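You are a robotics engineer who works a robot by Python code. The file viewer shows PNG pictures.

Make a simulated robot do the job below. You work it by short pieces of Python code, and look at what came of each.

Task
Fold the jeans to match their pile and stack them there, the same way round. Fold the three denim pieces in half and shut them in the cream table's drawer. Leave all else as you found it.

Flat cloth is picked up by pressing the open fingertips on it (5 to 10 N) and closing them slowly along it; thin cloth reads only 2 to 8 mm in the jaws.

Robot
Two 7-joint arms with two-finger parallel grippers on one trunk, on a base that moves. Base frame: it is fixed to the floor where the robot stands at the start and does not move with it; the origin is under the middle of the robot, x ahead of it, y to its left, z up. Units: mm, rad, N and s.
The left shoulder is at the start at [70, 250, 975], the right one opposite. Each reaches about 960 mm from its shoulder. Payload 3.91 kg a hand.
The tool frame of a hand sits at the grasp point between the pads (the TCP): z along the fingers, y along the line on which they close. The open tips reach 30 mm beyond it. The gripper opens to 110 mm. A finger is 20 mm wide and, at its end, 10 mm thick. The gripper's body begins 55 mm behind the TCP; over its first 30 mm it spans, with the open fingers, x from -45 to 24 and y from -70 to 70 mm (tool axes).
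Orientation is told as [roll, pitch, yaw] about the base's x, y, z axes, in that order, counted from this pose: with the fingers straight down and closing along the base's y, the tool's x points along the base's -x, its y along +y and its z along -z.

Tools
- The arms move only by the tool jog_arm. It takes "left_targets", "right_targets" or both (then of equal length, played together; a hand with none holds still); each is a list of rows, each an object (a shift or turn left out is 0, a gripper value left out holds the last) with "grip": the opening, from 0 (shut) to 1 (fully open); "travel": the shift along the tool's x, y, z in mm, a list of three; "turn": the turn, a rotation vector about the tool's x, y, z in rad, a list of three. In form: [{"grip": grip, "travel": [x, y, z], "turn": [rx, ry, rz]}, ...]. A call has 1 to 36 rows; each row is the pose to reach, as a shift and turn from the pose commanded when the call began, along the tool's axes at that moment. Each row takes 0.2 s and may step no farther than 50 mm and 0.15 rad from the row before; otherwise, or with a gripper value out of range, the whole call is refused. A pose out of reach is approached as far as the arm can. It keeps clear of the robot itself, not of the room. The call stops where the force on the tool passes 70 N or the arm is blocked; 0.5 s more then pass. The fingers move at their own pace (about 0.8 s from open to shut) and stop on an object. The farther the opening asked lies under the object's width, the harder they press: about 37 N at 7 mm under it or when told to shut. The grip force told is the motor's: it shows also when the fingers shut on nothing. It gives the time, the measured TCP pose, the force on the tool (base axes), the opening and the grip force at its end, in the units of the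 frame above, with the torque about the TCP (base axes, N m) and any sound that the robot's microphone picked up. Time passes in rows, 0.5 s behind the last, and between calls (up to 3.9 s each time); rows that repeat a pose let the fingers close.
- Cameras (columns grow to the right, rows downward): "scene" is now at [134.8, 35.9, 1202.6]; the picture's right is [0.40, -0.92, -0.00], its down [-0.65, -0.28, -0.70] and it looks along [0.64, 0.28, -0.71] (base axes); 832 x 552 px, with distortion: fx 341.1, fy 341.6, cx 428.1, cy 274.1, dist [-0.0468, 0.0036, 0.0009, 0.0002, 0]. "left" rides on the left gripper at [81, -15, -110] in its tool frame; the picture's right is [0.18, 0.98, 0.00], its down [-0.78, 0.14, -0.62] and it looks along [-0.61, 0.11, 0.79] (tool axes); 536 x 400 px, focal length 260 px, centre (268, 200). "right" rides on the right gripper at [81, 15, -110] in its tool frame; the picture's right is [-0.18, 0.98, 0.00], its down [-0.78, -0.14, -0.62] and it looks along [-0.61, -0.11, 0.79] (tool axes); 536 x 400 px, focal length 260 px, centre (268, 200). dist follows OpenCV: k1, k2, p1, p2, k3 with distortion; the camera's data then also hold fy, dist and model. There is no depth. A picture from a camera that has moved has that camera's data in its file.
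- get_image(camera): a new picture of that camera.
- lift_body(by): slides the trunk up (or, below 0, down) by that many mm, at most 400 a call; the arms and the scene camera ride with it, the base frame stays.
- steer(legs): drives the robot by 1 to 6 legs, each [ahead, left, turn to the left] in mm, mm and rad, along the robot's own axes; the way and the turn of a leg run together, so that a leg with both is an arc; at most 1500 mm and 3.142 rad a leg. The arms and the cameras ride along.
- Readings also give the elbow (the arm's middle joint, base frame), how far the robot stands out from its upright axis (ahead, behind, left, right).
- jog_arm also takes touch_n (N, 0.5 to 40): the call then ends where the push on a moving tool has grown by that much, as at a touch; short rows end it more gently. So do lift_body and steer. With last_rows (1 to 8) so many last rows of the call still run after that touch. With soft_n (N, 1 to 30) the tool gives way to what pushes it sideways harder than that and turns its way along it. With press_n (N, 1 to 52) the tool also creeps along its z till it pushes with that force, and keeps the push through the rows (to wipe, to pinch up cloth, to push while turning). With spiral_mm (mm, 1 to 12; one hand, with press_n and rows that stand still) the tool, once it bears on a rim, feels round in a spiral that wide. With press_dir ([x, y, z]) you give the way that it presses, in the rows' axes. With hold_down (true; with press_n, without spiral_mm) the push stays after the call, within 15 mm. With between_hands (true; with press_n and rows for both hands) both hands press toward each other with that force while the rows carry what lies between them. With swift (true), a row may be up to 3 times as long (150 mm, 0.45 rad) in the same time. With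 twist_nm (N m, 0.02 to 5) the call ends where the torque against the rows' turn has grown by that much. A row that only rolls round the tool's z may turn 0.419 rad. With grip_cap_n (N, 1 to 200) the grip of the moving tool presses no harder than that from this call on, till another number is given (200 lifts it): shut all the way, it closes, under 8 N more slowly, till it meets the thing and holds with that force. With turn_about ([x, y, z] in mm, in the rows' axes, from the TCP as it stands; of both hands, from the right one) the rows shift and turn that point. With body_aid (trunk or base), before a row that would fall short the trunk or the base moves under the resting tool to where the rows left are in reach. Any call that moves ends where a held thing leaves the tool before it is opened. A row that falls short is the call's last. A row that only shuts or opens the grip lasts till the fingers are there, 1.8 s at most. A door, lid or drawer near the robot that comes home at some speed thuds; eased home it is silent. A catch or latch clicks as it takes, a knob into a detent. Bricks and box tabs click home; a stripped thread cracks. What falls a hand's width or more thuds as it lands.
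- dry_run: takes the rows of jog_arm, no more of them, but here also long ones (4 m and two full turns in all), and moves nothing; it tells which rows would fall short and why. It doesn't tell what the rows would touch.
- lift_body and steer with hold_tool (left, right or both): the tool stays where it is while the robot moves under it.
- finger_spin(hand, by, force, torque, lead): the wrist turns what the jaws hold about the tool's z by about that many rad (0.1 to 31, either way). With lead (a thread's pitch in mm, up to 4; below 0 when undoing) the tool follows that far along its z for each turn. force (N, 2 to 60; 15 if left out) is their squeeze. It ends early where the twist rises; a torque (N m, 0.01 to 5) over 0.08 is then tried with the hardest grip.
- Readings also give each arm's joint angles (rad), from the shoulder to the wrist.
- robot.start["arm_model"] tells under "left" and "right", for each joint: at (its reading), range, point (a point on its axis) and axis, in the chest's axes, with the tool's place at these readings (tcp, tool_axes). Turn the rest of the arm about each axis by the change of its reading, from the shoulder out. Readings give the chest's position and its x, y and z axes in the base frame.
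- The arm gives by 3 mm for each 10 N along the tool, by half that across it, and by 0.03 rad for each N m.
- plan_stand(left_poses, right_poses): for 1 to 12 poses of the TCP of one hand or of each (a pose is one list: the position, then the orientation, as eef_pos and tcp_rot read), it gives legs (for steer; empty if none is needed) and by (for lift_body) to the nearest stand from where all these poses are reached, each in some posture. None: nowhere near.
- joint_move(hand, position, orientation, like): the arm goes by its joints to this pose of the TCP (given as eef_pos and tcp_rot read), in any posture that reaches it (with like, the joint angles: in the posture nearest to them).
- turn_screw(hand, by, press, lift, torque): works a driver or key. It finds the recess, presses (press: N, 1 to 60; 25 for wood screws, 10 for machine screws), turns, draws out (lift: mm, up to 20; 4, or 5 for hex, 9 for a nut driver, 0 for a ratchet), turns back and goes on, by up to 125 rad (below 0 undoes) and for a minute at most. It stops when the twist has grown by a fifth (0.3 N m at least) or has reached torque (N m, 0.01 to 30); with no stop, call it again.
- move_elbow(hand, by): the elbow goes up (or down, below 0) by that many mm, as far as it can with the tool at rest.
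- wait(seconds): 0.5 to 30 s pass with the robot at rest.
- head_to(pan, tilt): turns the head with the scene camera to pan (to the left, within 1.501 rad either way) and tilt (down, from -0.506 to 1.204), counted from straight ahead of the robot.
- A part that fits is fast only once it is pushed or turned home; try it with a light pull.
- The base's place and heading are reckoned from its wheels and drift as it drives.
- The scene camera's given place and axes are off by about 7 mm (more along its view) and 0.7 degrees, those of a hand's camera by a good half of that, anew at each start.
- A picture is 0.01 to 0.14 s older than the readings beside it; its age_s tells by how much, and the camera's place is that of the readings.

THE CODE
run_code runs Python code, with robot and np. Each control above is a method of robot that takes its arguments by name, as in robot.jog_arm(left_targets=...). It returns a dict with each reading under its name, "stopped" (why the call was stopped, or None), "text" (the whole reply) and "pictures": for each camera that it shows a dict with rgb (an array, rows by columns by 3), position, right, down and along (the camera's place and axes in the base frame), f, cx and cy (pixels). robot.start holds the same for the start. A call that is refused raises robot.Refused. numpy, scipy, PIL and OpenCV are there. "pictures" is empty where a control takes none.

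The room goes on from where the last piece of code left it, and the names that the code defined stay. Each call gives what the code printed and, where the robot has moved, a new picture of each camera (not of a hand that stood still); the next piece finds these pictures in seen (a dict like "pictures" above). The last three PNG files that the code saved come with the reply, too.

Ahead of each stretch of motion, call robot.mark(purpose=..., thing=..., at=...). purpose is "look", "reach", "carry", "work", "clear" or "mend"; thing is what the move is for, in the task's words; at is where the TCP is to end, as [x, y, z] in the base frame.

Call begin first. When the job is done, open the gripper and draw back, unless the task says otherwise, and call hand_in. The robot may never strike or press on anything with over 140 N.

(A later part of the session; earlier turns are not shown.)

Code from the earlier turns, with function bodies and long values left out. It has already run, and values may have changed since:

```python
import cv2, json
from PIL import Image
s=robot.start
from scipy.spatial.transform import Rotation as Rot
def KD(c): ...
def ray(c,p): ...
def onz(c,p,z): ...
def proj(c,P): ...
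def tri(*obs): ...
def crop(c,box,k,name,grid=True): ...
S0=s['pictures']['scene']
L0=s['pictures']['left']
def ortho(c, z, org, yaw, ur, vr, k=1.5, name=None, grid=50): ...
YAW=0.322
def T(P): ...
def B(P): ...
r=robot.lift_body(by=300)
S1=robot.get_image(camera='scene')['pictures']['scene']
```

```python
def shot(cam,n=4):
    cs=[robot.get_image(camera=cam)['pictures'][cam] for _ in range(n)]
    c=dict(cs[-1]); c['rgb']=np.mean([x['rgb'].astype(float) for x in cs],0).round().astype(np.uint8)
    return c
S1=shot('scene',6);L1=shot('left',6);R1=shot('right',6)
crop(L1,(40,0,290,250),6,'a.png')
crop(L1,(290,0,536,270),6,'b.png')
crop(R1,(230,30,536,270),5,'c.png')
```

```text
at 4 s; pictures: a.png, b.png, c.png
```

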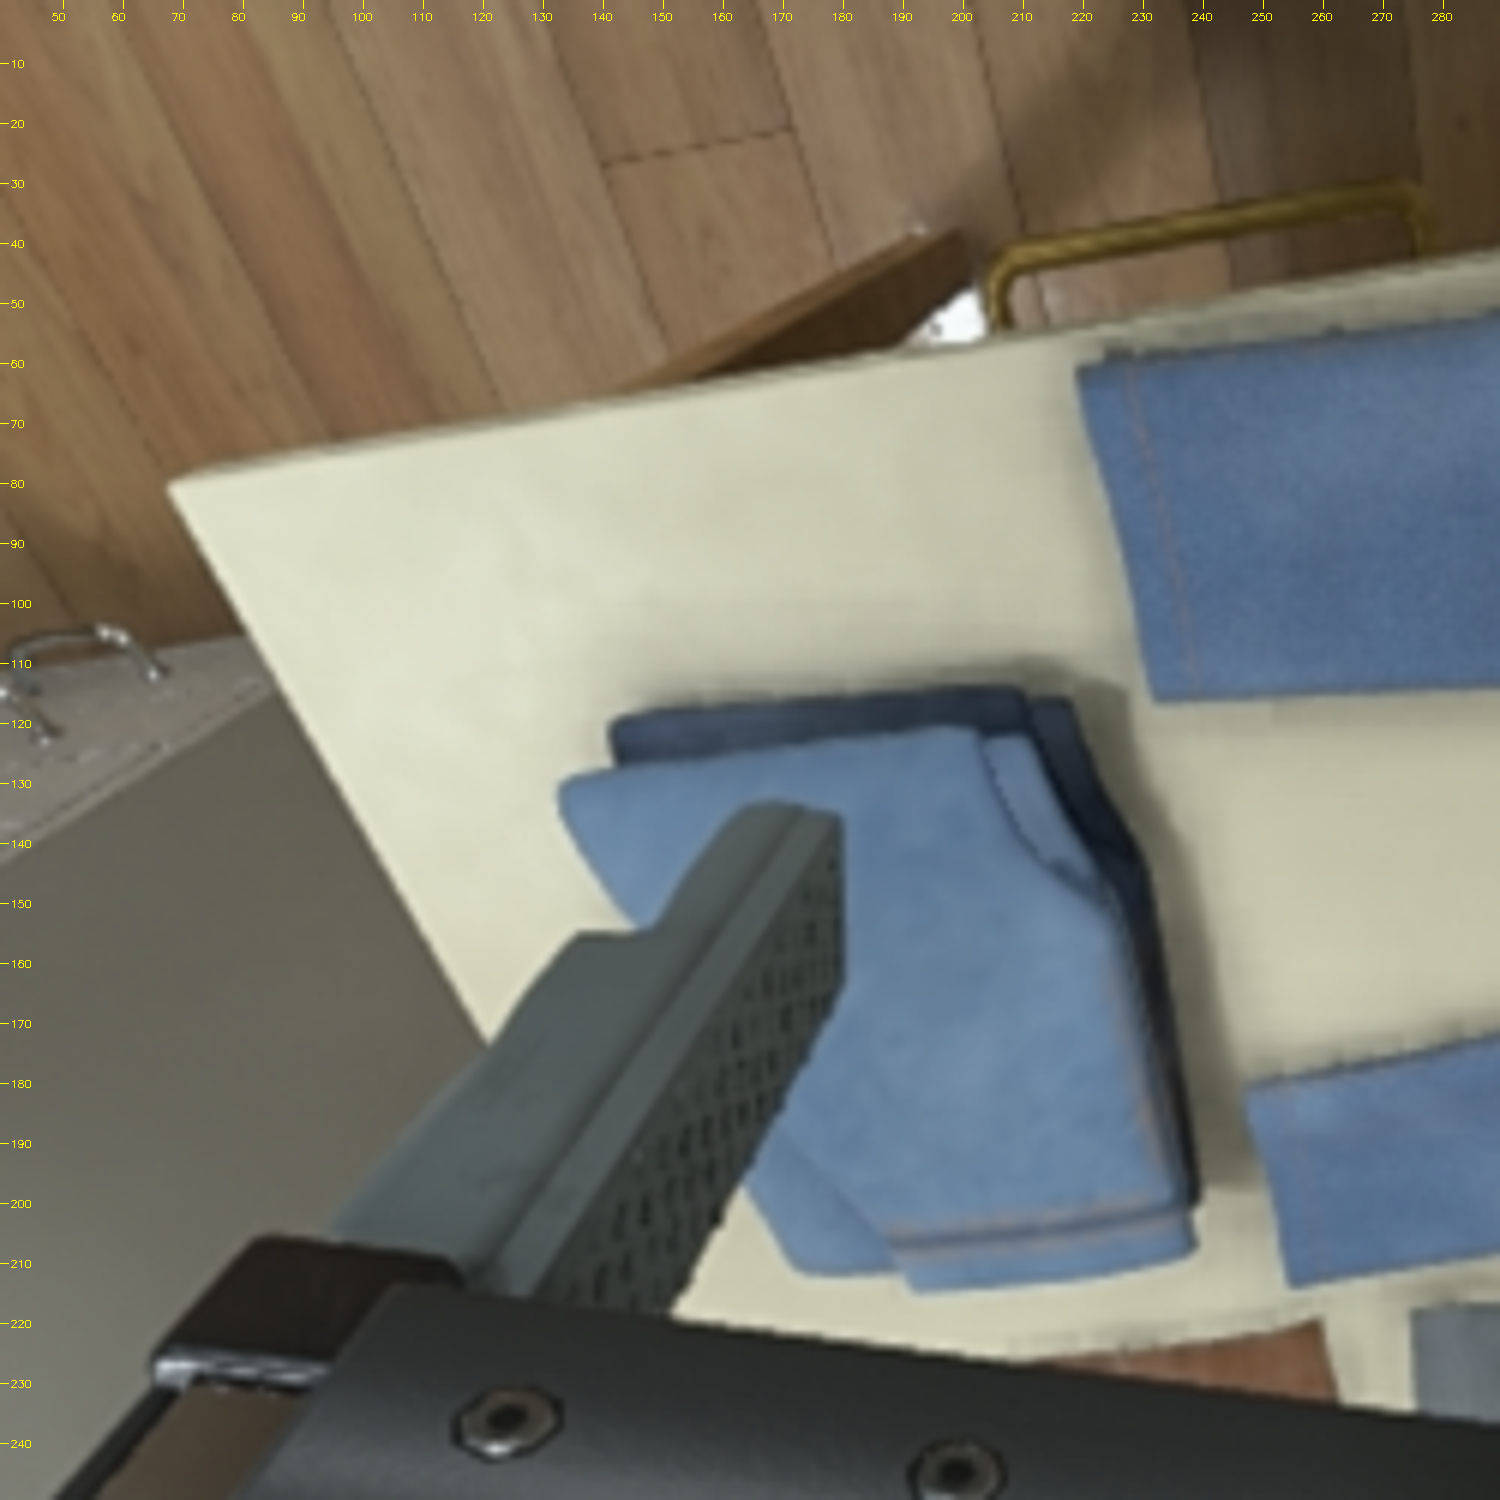

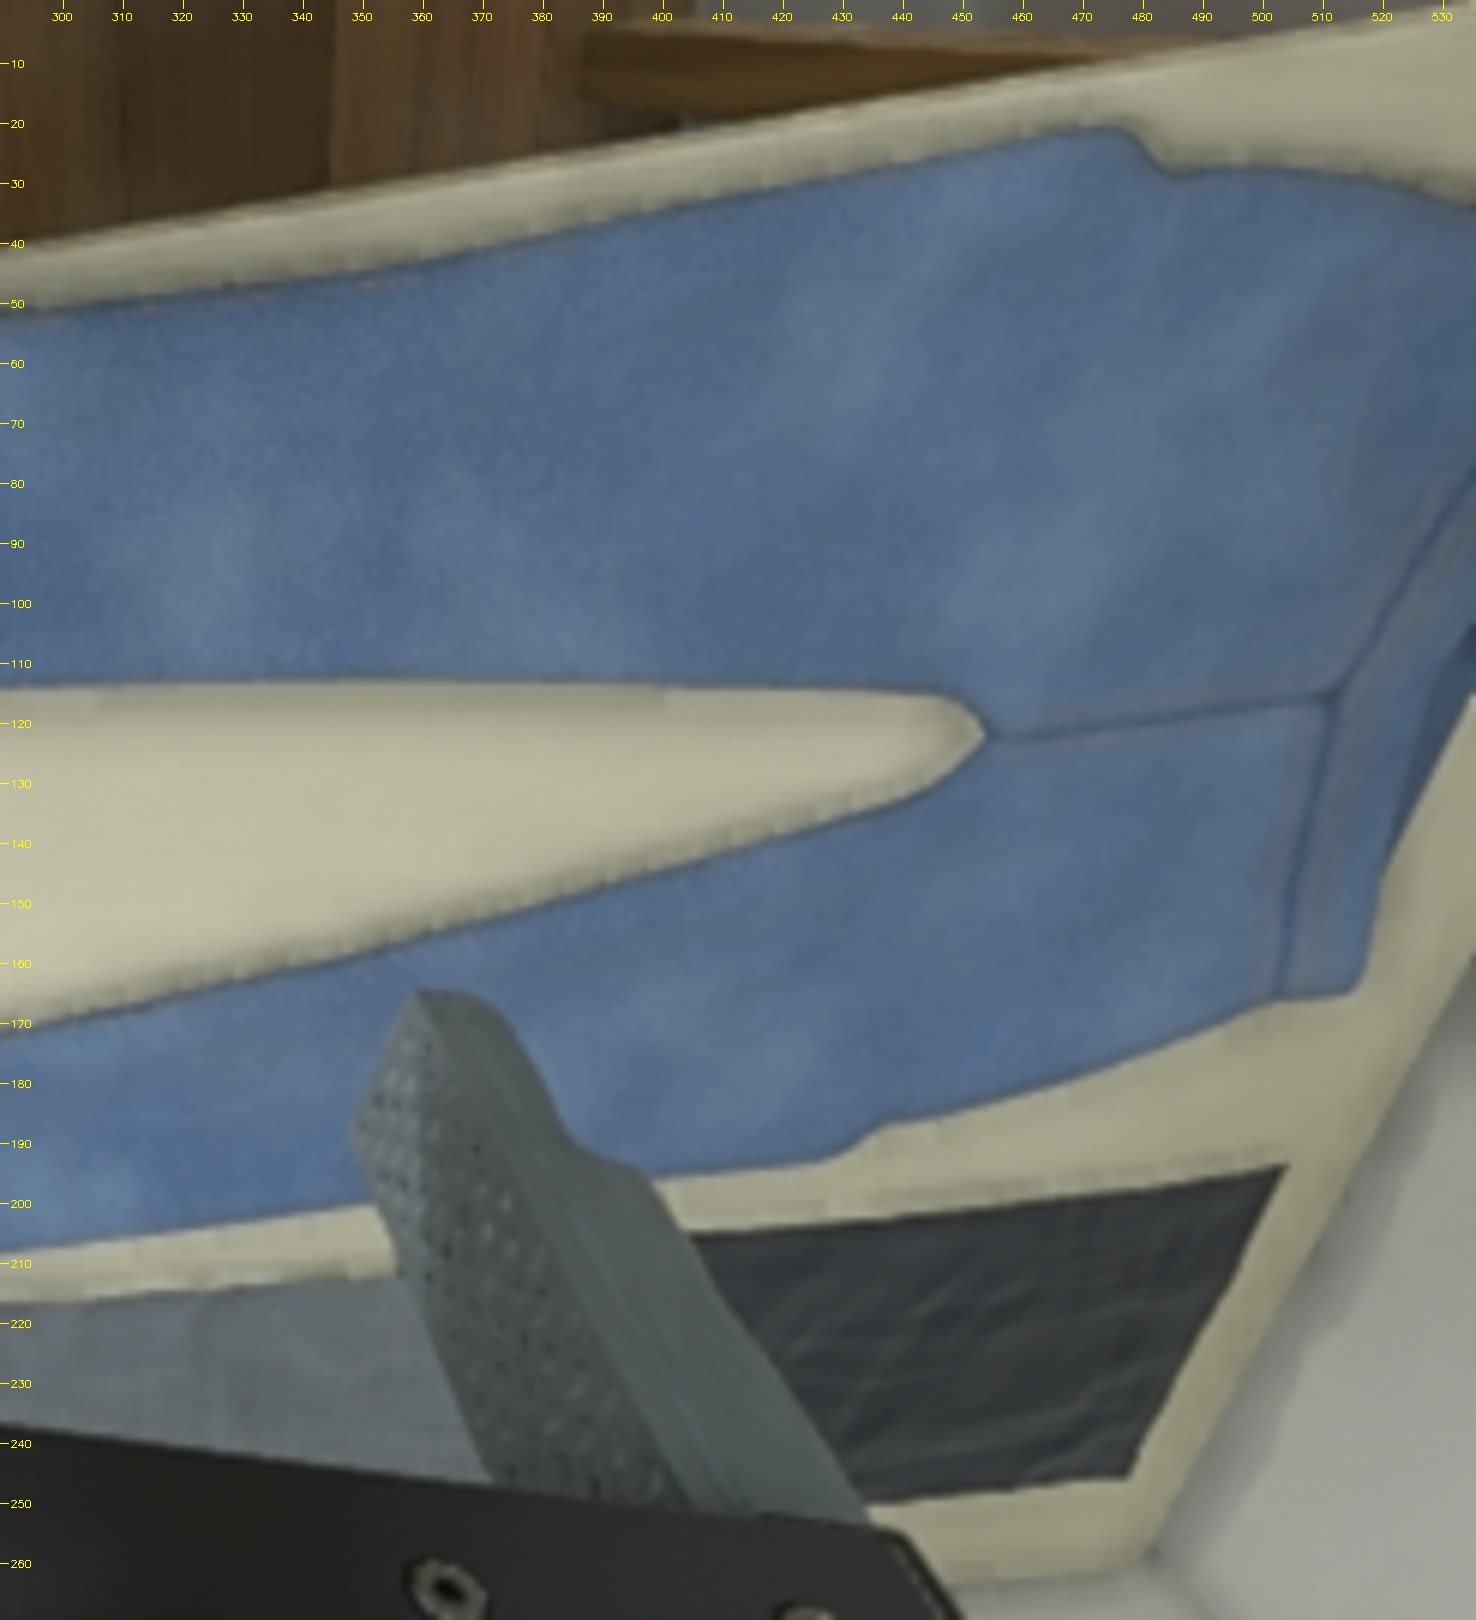

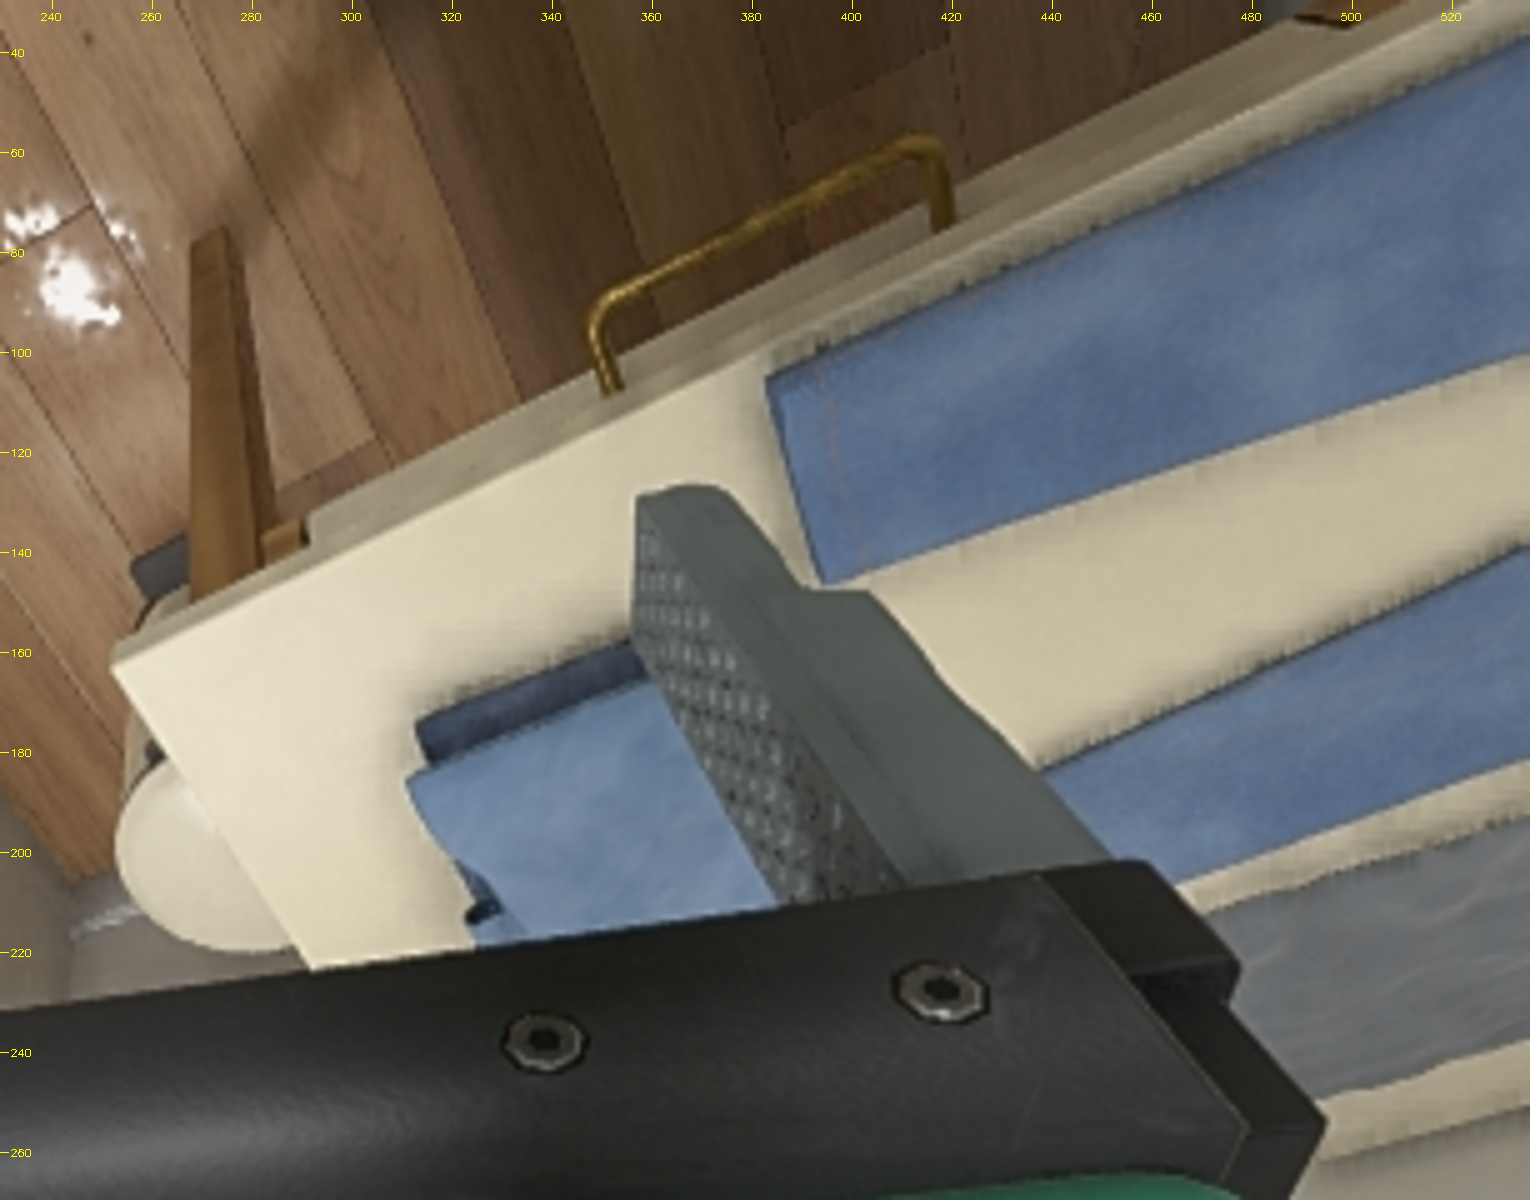

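```python
crop(S1,(410,190,590,380),8,'a.png')
crop(S1,(225,185,415,345),8,'b.png')
crop(S0,(400,110,610,300),7,'c.png')
```

```text
at 4 s; pictures: a.png, b.png, c.png
```

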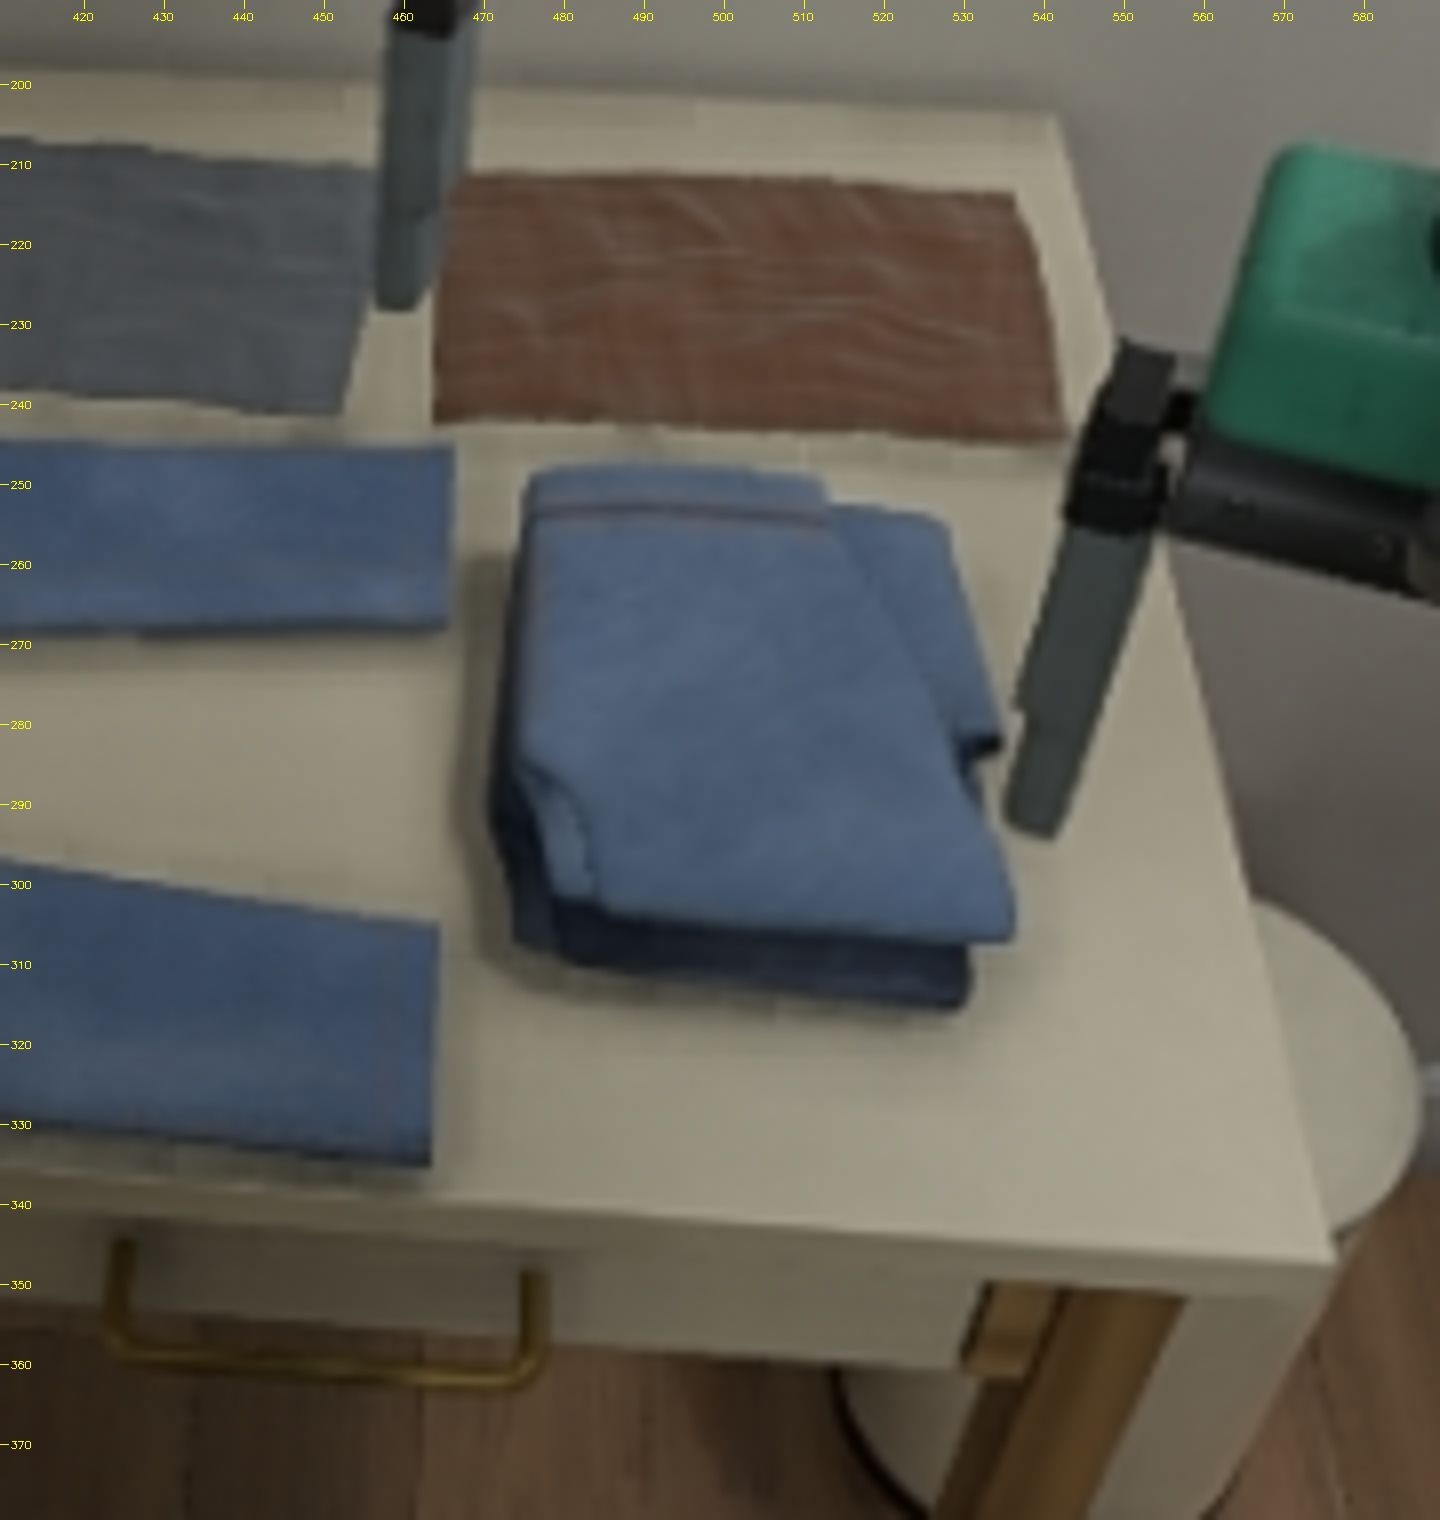

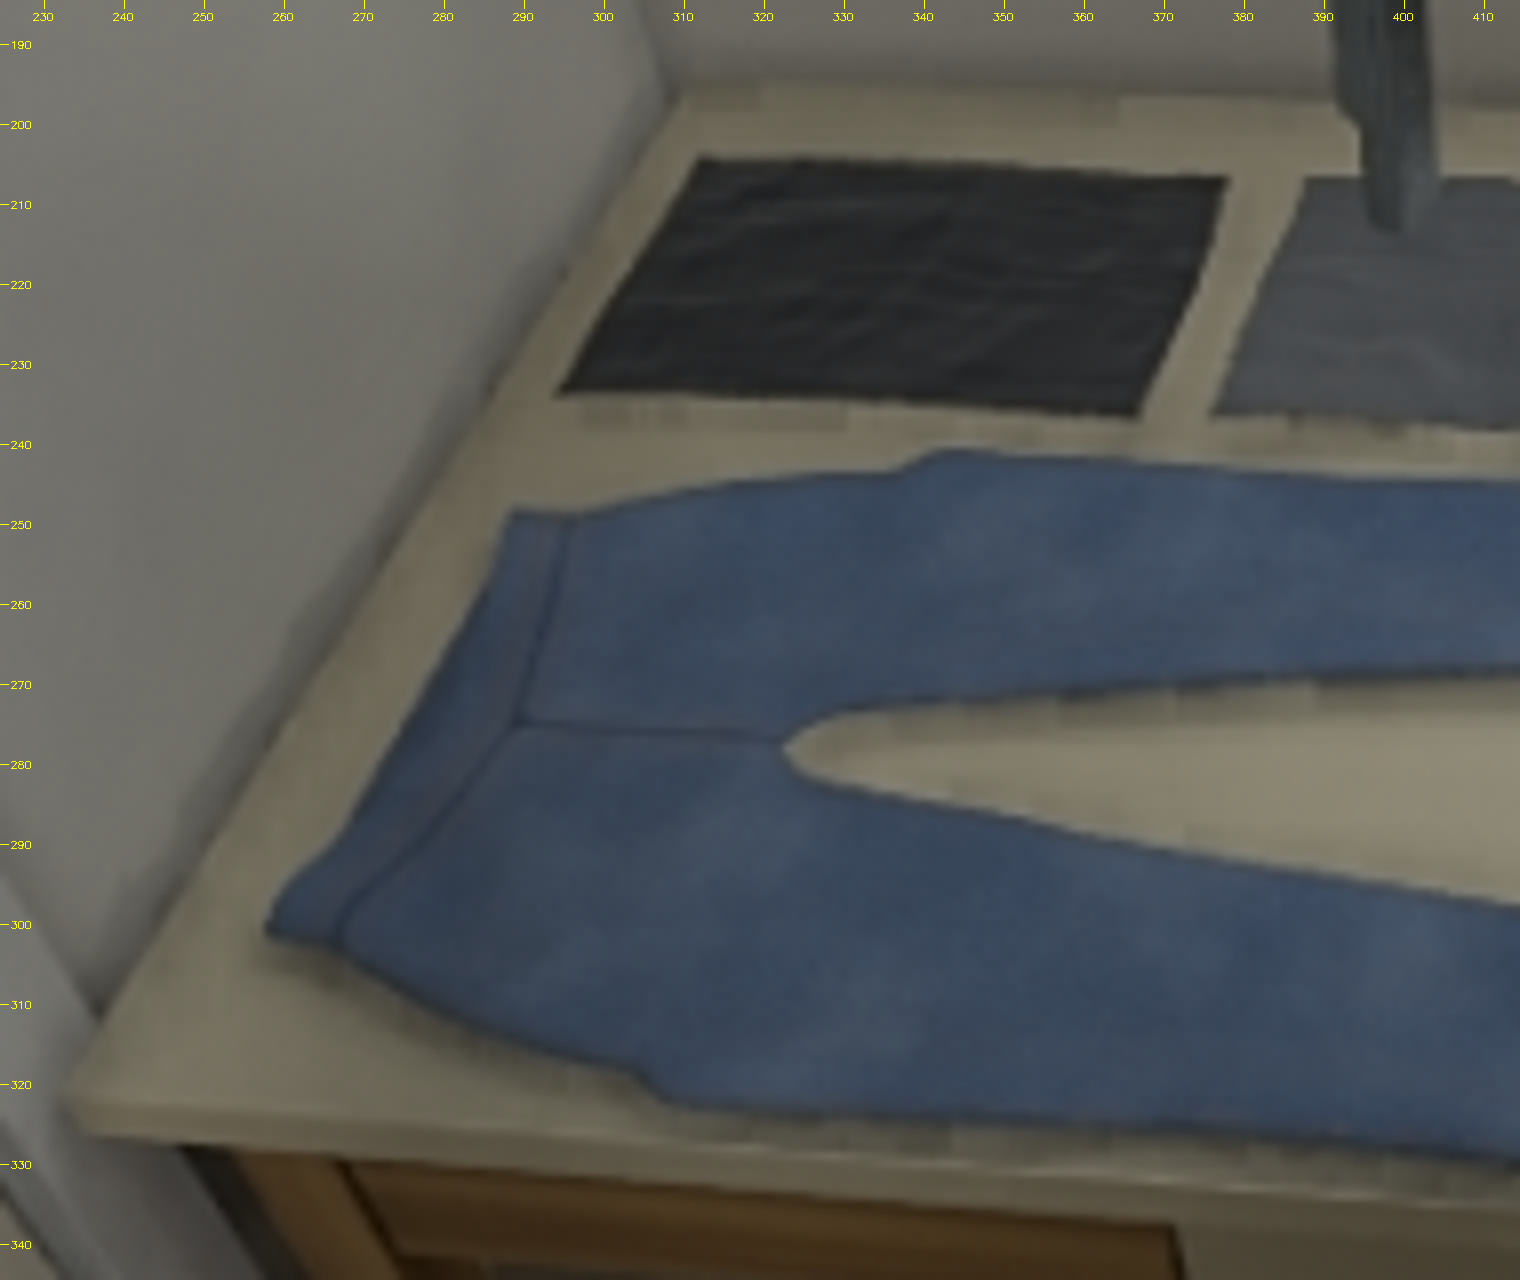

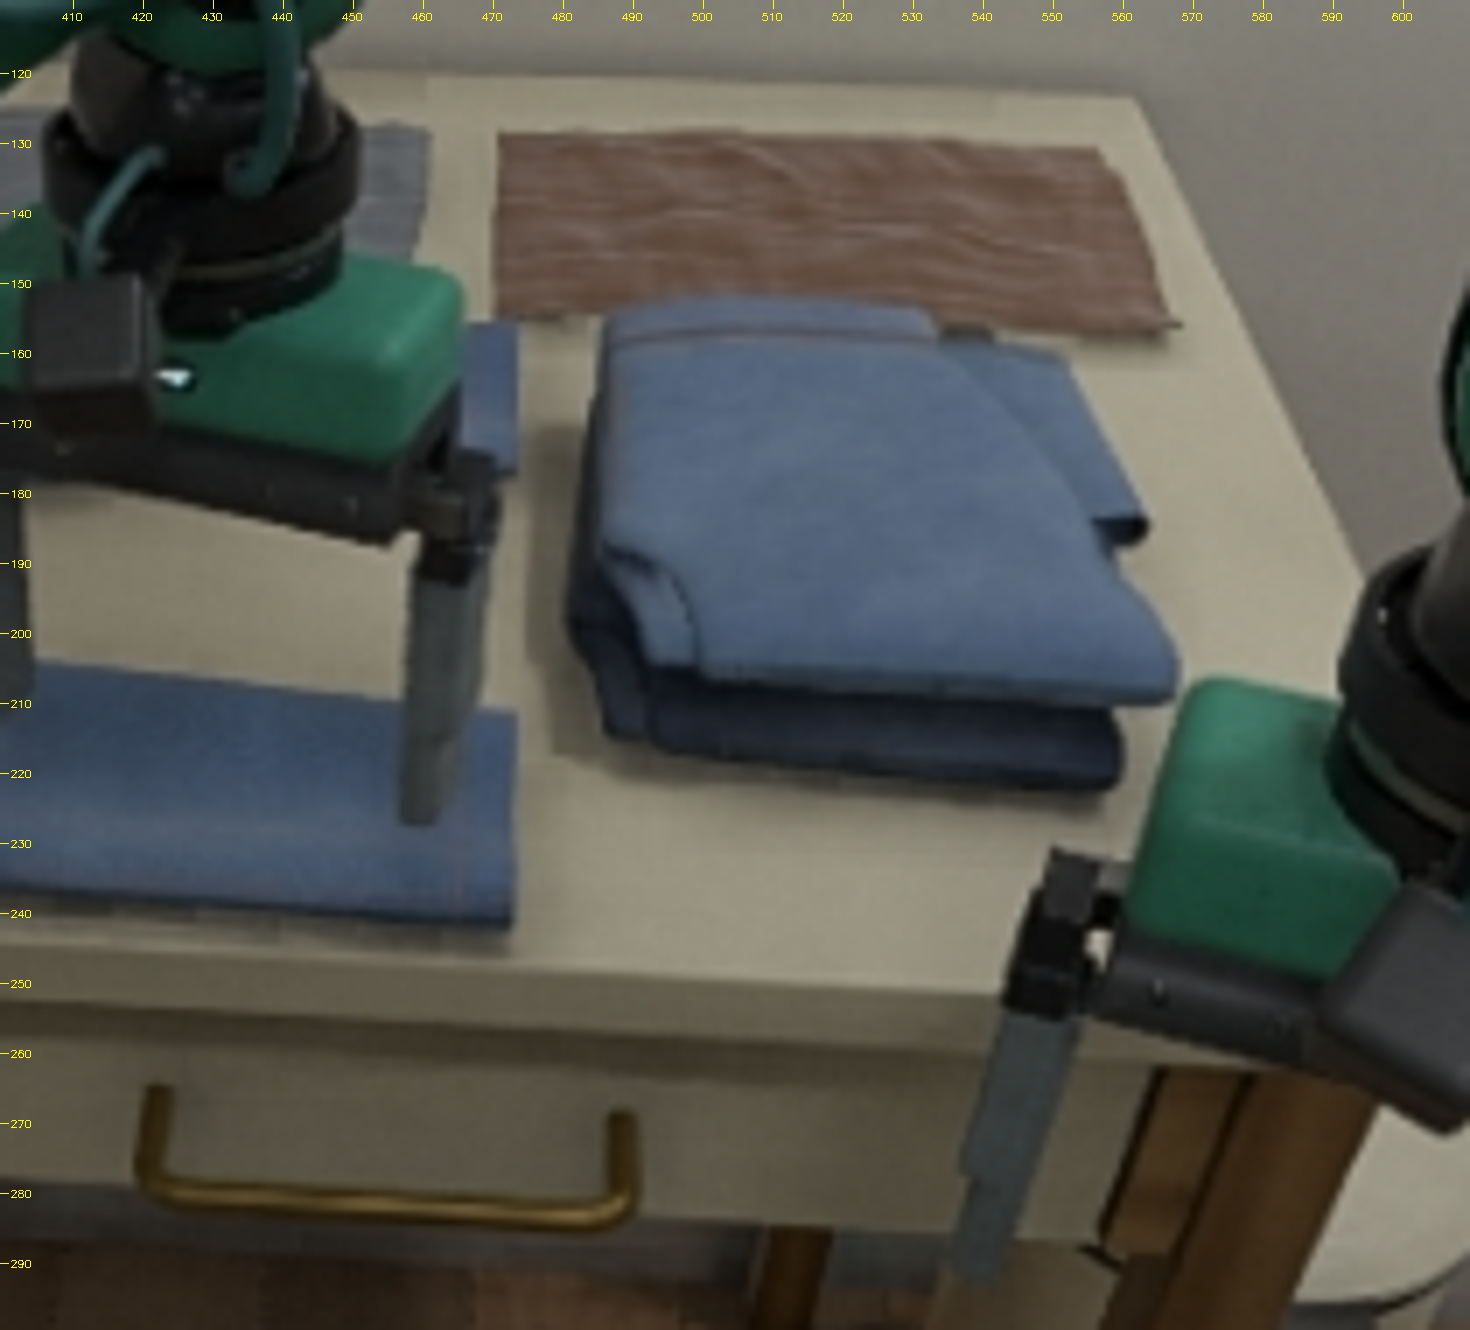

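```python
from scipy.optimize import least_squares
R0m=np.diag([-1.,1,-1])
def rotm(rpy): return Rot.from_euler('xyz',rpy).as_matrix()@R0m
def rpy_of(R): return Rot.from_matrix(R@R0m).as_euler('xyz')
cams=dict(S0=(S0,'scene'),S1=(S1,'scene'),L0=(L0,'left'),L1=(L1,'left'),R1=(R1,'right'))
obs=dict(
 tFR=dict(S1=(576.5,347),L1=(67.5,80.5),R1=(252,162.5)),
 tBR=dict(S1=(541.8,203.8),S0=(561.5,123.5)),
 tBL=dict(S1=(310,194.8),L1=(479.5,260.5)),
 hNO=dict(S1=(463.3,335.2),S0=(472.7,242),L1=(219,60.5),R1=(382.7,105.2)),
 hNI=dict(S1=(464.3,305.2),S0=(473.2,211.6),L1=(232,116.5),R1=(394,146)),
 hFI=dict(S1=(465.5,268),S0=(473.4,177),L1=(247.3,180)),
 hFO=dict(S1=(466.3,245.5),S0=(473.4,155.8),L1=(254.5,214)),
 brNL=dict(S1=(463.6,242.4),S0=(470.2,155),L1=(259.8,219)),
 grNR=dict(S1=(452,241.5),L1=(274.7,217.2)),
 brFR=dict(S1=(536.2,213.5),S0=(556.3,130.7)),
 bkNL=dict(S1=(293.7,234),L1=(504,193.5)),
 bkFL=dict(S1=(311.8,204),L1=(477.7,245.5)),
 seamT=dict(S1=(289.3,274.8),L1=(511.5,115.7),S0=(253.5,186.3)),
 crotch=dict(S1=(322.2,277.7),L1=(454,122),S0=(293.5,189)),
 hdL=dict(S1=(424.5,358),S0=(421.3,278.7),L1=(274,32.5),R1=(415,59),L0=(281,66)),
 hdR=dict(S1=(476,361.5),S0=(488.5,282.3),L1=(206.7,43.5),R1=(349.5,91),L0=(151,85)),
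 pWL=dict(S1=(476,253.5),S0=(486.5,158.7),L1=(237,201)),
 pWR=dict(S1=(513,254.5),S0=(533.5,158.5),L1=(188,207)),
 pNR=dict(S1=(536,306),S0=(567.5,208),L1=(133,130),R1=(311,185.5)),
)
def fix(c,e):
    c=dict(c);M=np.stack([c['right'],c['down'],c['along']],1)
    c['position']=np.array(c['position'])+M@e[:3]
    M2=M@Rot.from_rotvec(e[3:]).as_matrix()
    c['right'],c['down'],c['along']=M2.T
    return c
names=list(obs)
X0=np.array([tri(*[(cams[k][0],p) for k,p in obs[n].items()])[0] for n in names])
tips=[]
for h,sg,p in [('left',1,(398.5,212.5)),('left',-1,(459.5,227)),('right',1,(538.5,293))]:
    tips.append((np.array(r[h+'_eef_pos'])+rotm(r[h+'_tcp_rot'])@np.array([0,sg*60,30]),p))
print([proj(S1,t[0]) for t in tips])
def res(x):
    E=dict(scene=x[0:6],left=x[6:12],right=x[12:18]);X=x[19:].reshape(-1,3);out=[]
    C={k:fix(c,E[n]) for k,(c,n) in cams.items()}
    for n,P in zip(names,X):
        for k,p in obs[n].items(): out+=list((proj(C[k],P)[0]-p)/0.7)
        if n[0]=='t': out.append((P[2]-x[18])/1)
        if n[:2] in('br','gr','bk'): out.append((P[2]-x[18]-2)/2)
    for P,p in tips: out+=list((proj(C['S1'],P)[0]-p)/3)
    out+=list(x[0:3]/np.array([4,4,7]))+list(x[3:6]/0.008)+list(x[6:9]/4)+list(x[9:12]/.007)+list(x[12:15]/4)+list(x[15:18]/.007)
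    return np.array(out)
sol=least_squares(res,np.r_[np.zeros(18),780,X0.ravel()],x_scale=np.r_[np.tile([1,1,1,.002,.002,.002],3),np.ones(1+X0.size)])
x=sol.x;print(np.sqrt(np.mean(sol.fun**2)));
ERR=dict(scene=x[0:6],left=x[6:12],right=x[12:18])
for k,e in ERR.items(): print(k,e[:3],np.degrees(e[3:]).round(2).tolist())
print('z',x[18])
for n,P in zip(names,x[19:].reshape(-1,3)): print(n,P,T(P))
```

```text
[array([[394.2, 201.9]]), array([[455.3, 217.4]]), array([[537.1, 281. ]])]
0.5104715930086614
scene [ -2.1  -6.3 -10.6] [0.52, -0.6, 0.48]
left [-2.7  4.8  1.7] [0.23, 0.08, 0.09]
right [-0.   1.3  0.6] [-0.15, 0.06, -0.24]
z 797.7236691888323
tFR [ 702.2 -100.8  797.5] [ 634.2 -317.8  797.5]
tBR [1303.5   95.7  797.7] [1266.8 -321.7  797.7]
tBL [1020.3  953.   797.7] [1269.5  581.2  797.7]
hNO [622.  166.3 802.9] [642.7 -39.1 802.9]
hNI [712.3 196.3 806.3] [737.8 -39.2 806.3]
hFI [852.8 242.4 805. ] [885.7 -39.9 805. ]
hFO [942.6 272.2 813.9] [980.3 -40.1 813.9]
brNL [969.5 289.4 800.3] [1011.3  -32.3  800.3]
grNR [957.6 325.6 800. ] [1011.4    5.9  800. ]
brFR [1229.2  102.2  800. ] [1198.4 -292.   800. ]
bkNL [788.8 843.8 799.6] [1015.3  550.8  799.6]
bkFL [962.3 901.7 799.9] [1198.2  550.8  799.9]
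seamT [620.8 720.4 802.4] [816.9 486.9 802.4]
crotch [652.2 623.6 798.4] [816.  385.1 798.4]
hdL [574.5 254.3 713.1] [625.5  59.4 713.1]
hdR [615.1 126.5 713.6] [623.6 -74.7 713.6]
pWL [891.5 225.4 837.4] [917.  -68.3 837.4]
pWR [920.8 119.9 845.4] [ 911.4 -177.6  845.4]
pNR [760.7  18.2 832.6] [ 727.4 -223.4  832.6]
at 4 s; pictures: none, as the robot has not moved
```

```python
YAW=0.319;ZT=798
def shot(cam,n=4):
    cs=[robot.get_image(camera=cam)['pictures'][cam] for _ in range(n)]
    c=dict(cs[-1]); c['rgb']=np.mean([x['rgb'].astype(float) for x in cs],0).round().astype(np.uint8)
    return fix(c,ERR[cam])
S1c=fix(S1,ERR['scene']);S0c=fix(S0,ERR['scene']);L1c=fix(L1,ERR['left']);R1c=fix(R1,ERR['right']);L0c=fix(L0,ERR['left'])
def bright(a,g=1.6): return np.clip(a.astype(float)*g,0,255).astype(np.uint8)
a=ortho(S1c,803,(0,0),YAW,(600,1300),(-350,620),1.6);Image.fromarray(bright(a)).save('a.png')
a=ortho(L1c,803,(0,0),YAW,(600,1300),(-350,620),1.6);Image.fromarray(a).save('b.png')
a=np.hstack([bright(ortho(c,838,(0,0),YAW,(650,1020),(-280,-20),2.2),g) for c,g in((S0c,1.6),(S1c,1.7),(L1c,1.1))]);Image.fromarray(a).save('c.png')
```

```text
at 4 s; pictures: a.png, b.png, c.png
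```

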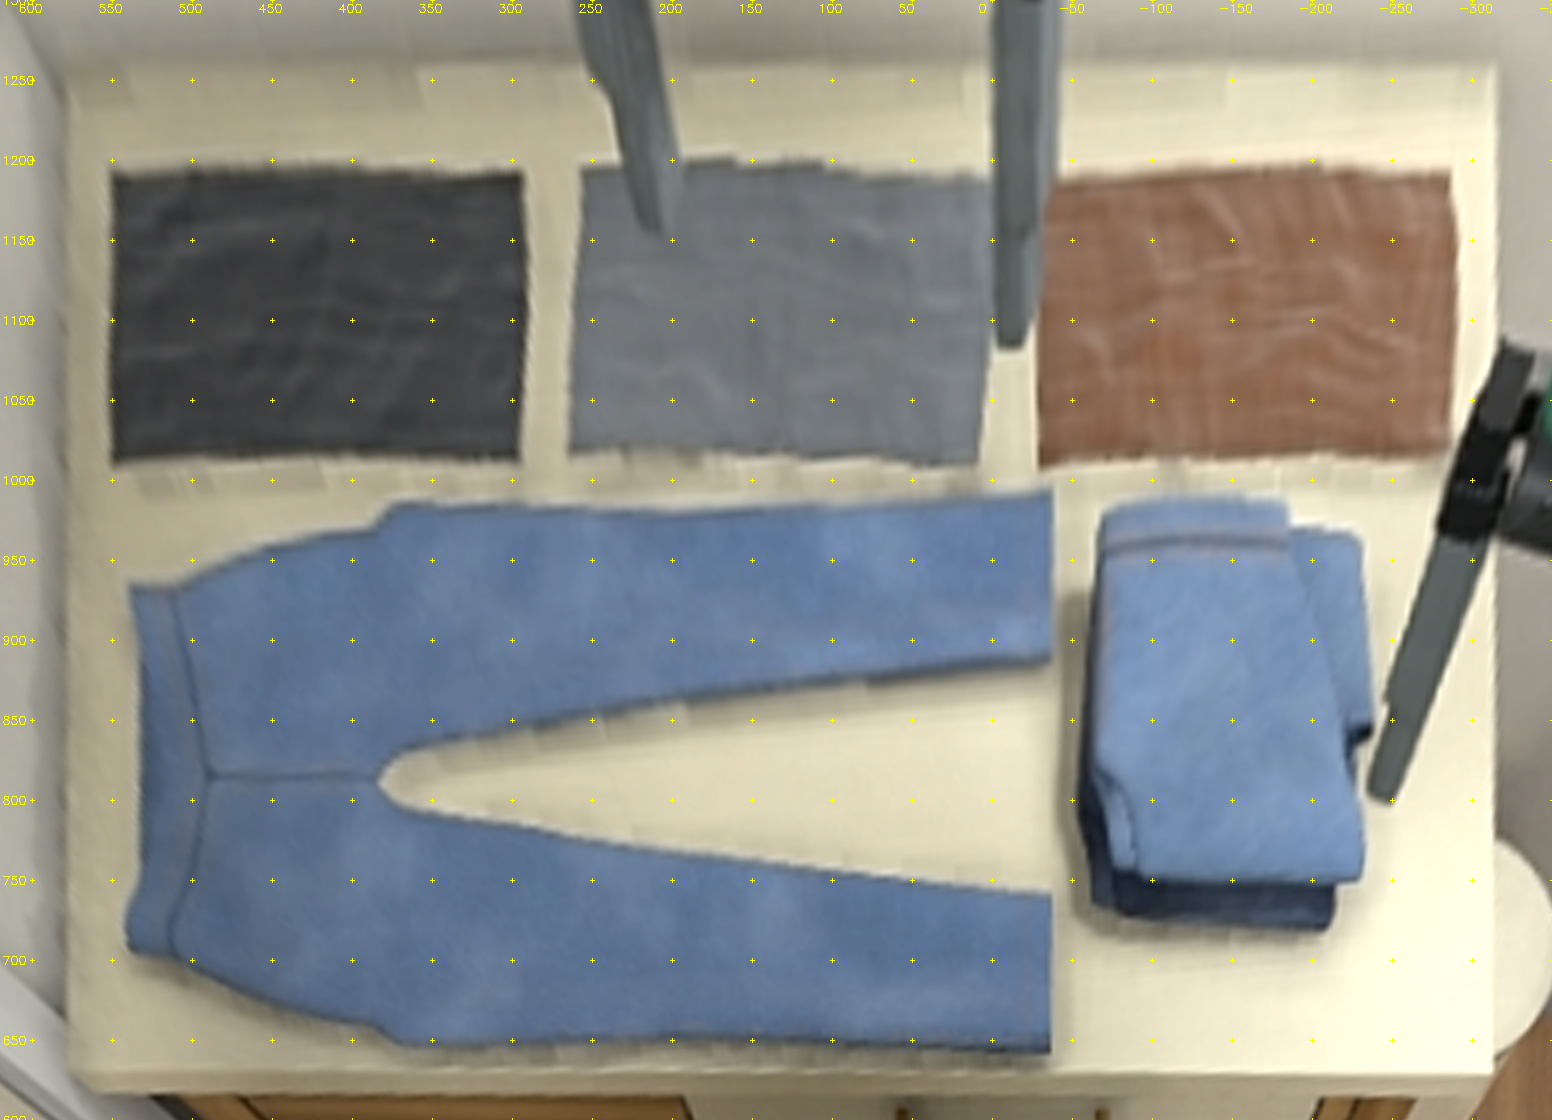

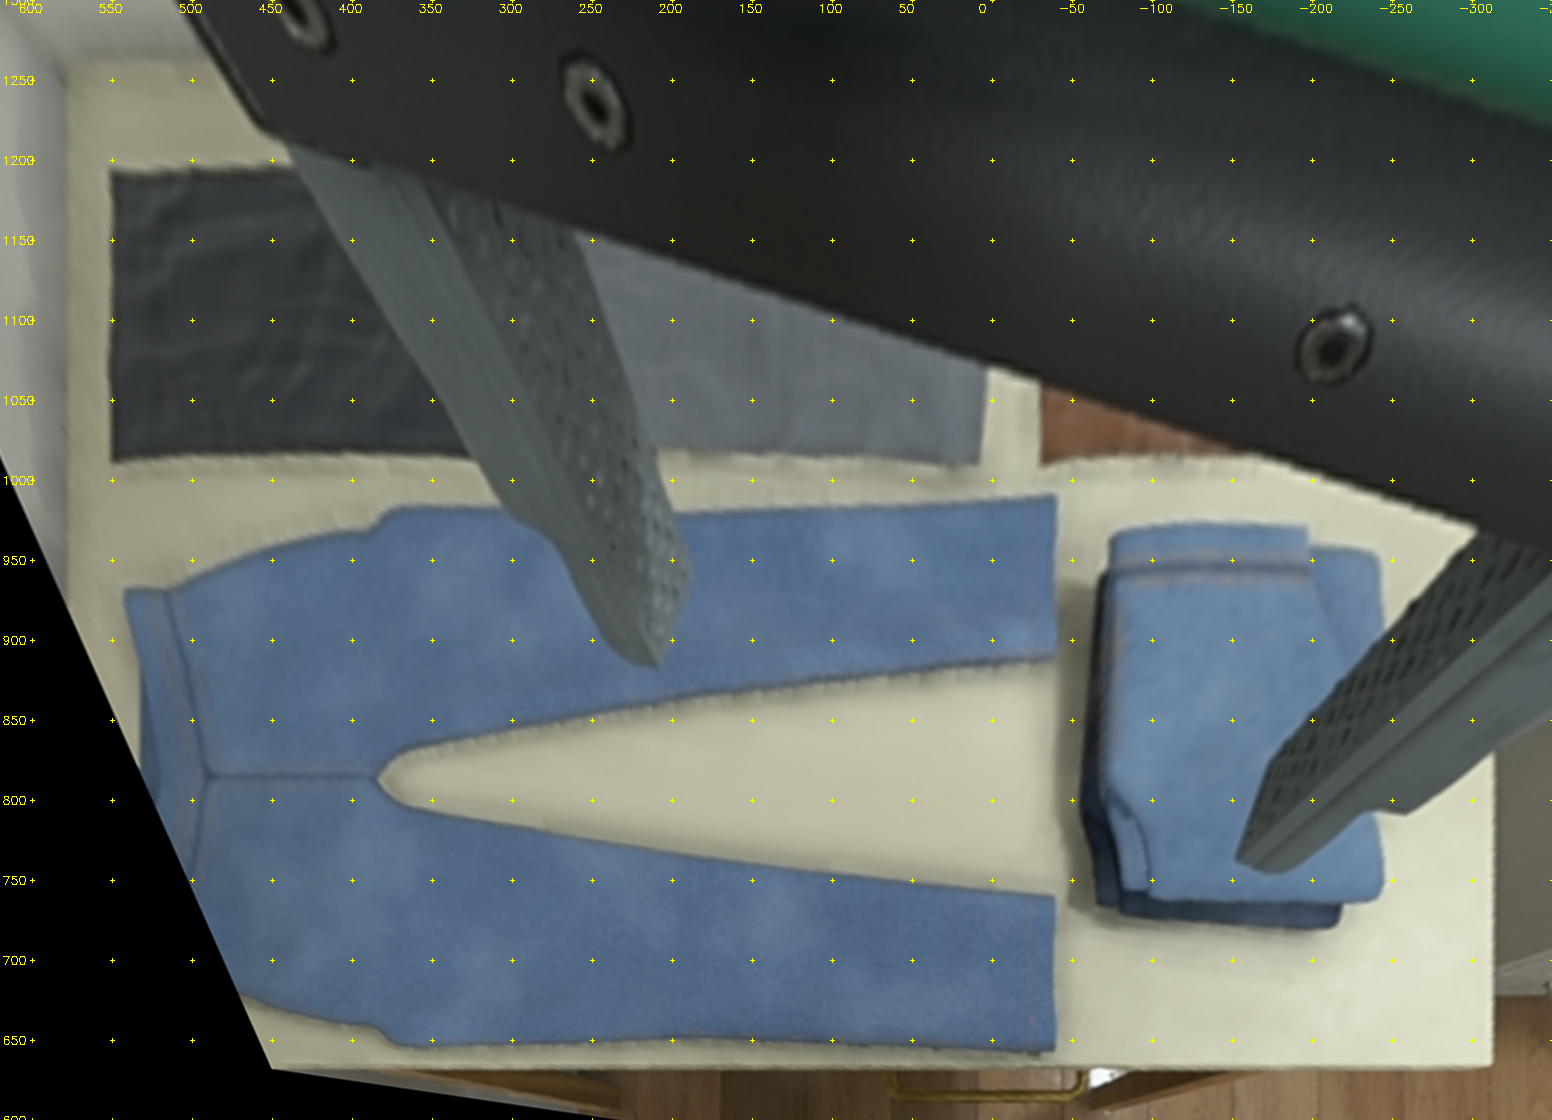

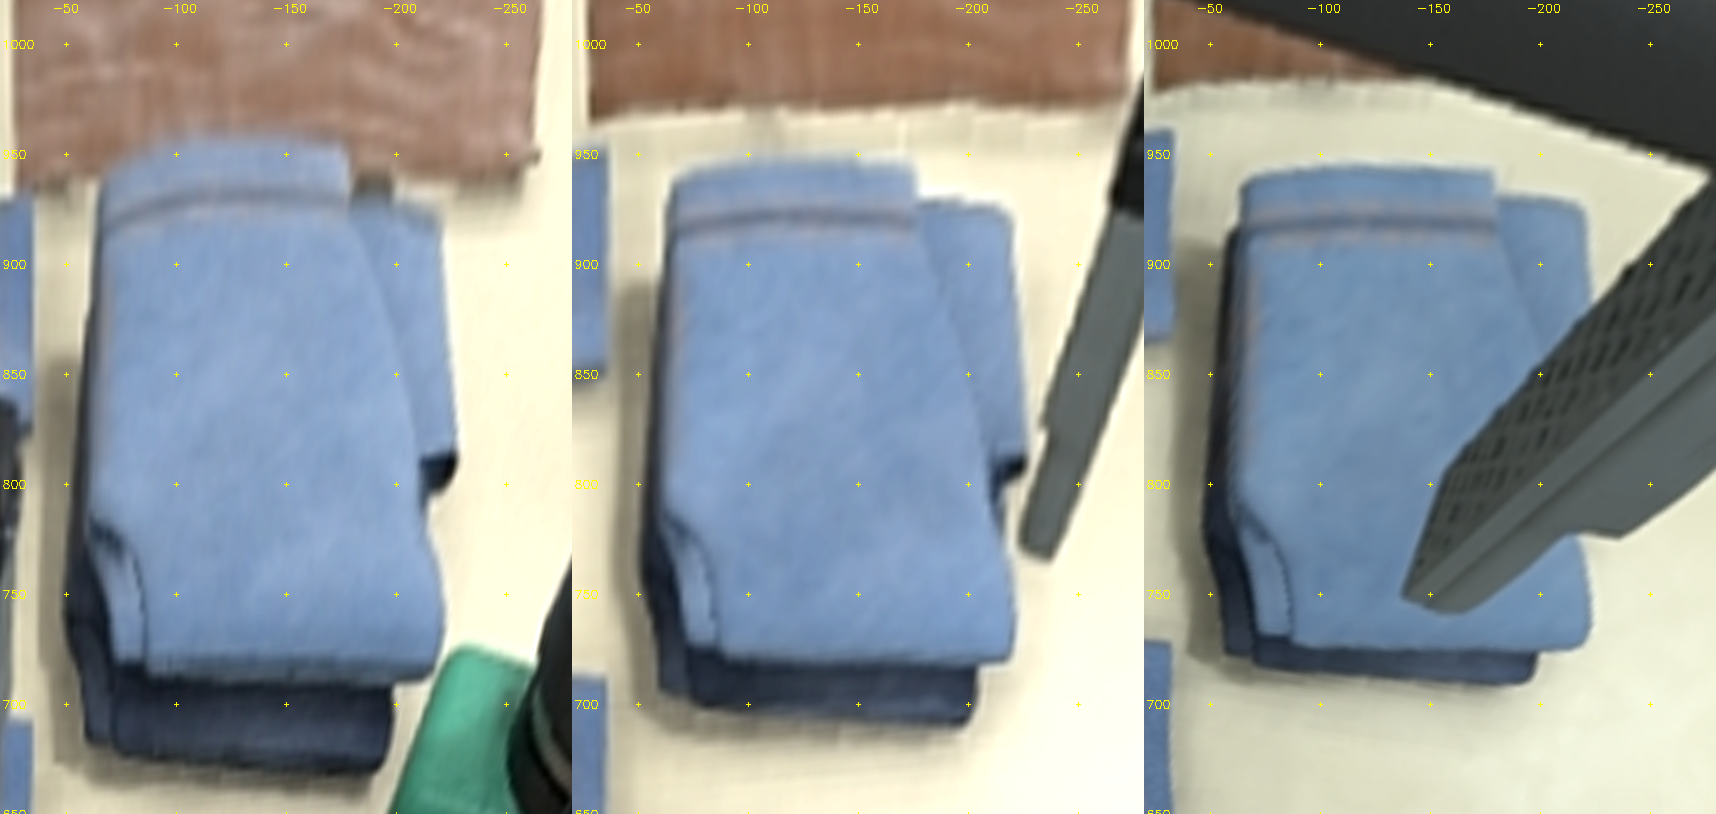

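```python
for nm,p in dict(corner=(337,288),skirt=(305,365),doorjamb=(288,405),door=(272,428),back=(420,288),cabL=(654,379),cabback=(622,305),bin=(567,360),legFL=(303,397),legFR=(522,417)).items():
    print(nm,T(onz(S0c,p,0)))
def onv(c,p,v):
    o,d=ray(c,p);o=T(o);d=T(d);return o+d*(v-o[1])/d[1]
def onu(c,p,u):
    o,d=ray(c,p);o=T(o);d=T(d);return o+d*(u-o[0])/d[0]
print('wall corner',onu(S1c,(304,185),1285),onu(S1c,(255,15),1285),onu(S0c,(272,70),1285))
print('door handle',onv(S0c,(48,150),595),onv(S0c,(79,152),545),onv(S0c,(12,194),545))
print('switch',onv(S0c,(115,22),600),onv(S0c,(148,14),600))
print('frame',onv(S0c,(50,0),595),onv(S0c,(2,10),595),onv(S0c,(125,122),595))
AM=s['arm_model']
def fk(h,q):
    m=AM[h];R=np.eye(3);t=np.zeros(3);pts=[];axs=[]
    for i in range(7):
        p=np.array(m['point'][i]);a=np.array(m['axis'][i]);a=a/np.linalg.norm(a)
        pts.append(R@p+t);axs.append(R@a)
        Ri=Rot.from_rotvec(a*(q[i]-m['at'][i])).as_matrix()
        t=R@(p-Ri@p)+t;R=R@Ri
    return R@np.array(m['tcp'])+t,R@np.array(m['tool_axes']).T,np.array(pts),np.array(axs)
print(fk('left',r['left_joint angles'])[0]+r['chest position'],r['left_eef_pos'])
d=robot.dry_run(left_targets=[dict(travel=[-50,100,200],turn=[0,0,0])])
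print(d)
```

```text
corner [1222.8  565.2    0. ]
skirt [796.1 575.    0. ]
doorjamb [627.4 581.1   0. ]
door [539.5 606.7   0. ]
back [1256.9  159.2    0. ]
cabL [ 851.2 -803.9    0. ]
cabback [1227.1 -789.9    0. ]
bin [ 911.4 -478.     0. ]
legFL [663.5 535.7  -0. ]
legFR [ 662.4 -274.9    0. ]
wall corner [1285.   609.6  829.7] [1285.   610.5 1388.4] [1285.   606.5  941.6]
door handle [ 539.9  595.  1023.8] [ 541.7  545.  1019.4] [ 433.9  545.  1016.8]
switch [ 777.3  600.  1145.4] [ 861.5  600.  1145.4]
frame [ 677.9  595.  1188.5] [ 604.3  595.  1186.7] [ 685.4  595.  1007.1]
[ 598.3  248.4 1188.4] [600.9, 249.1, 1181.8]
{'stopped': None, 'text': 'every row is in reach', 'every row is in reach': '', 'pictures': {}}
at 4 s; pictures: scene
```

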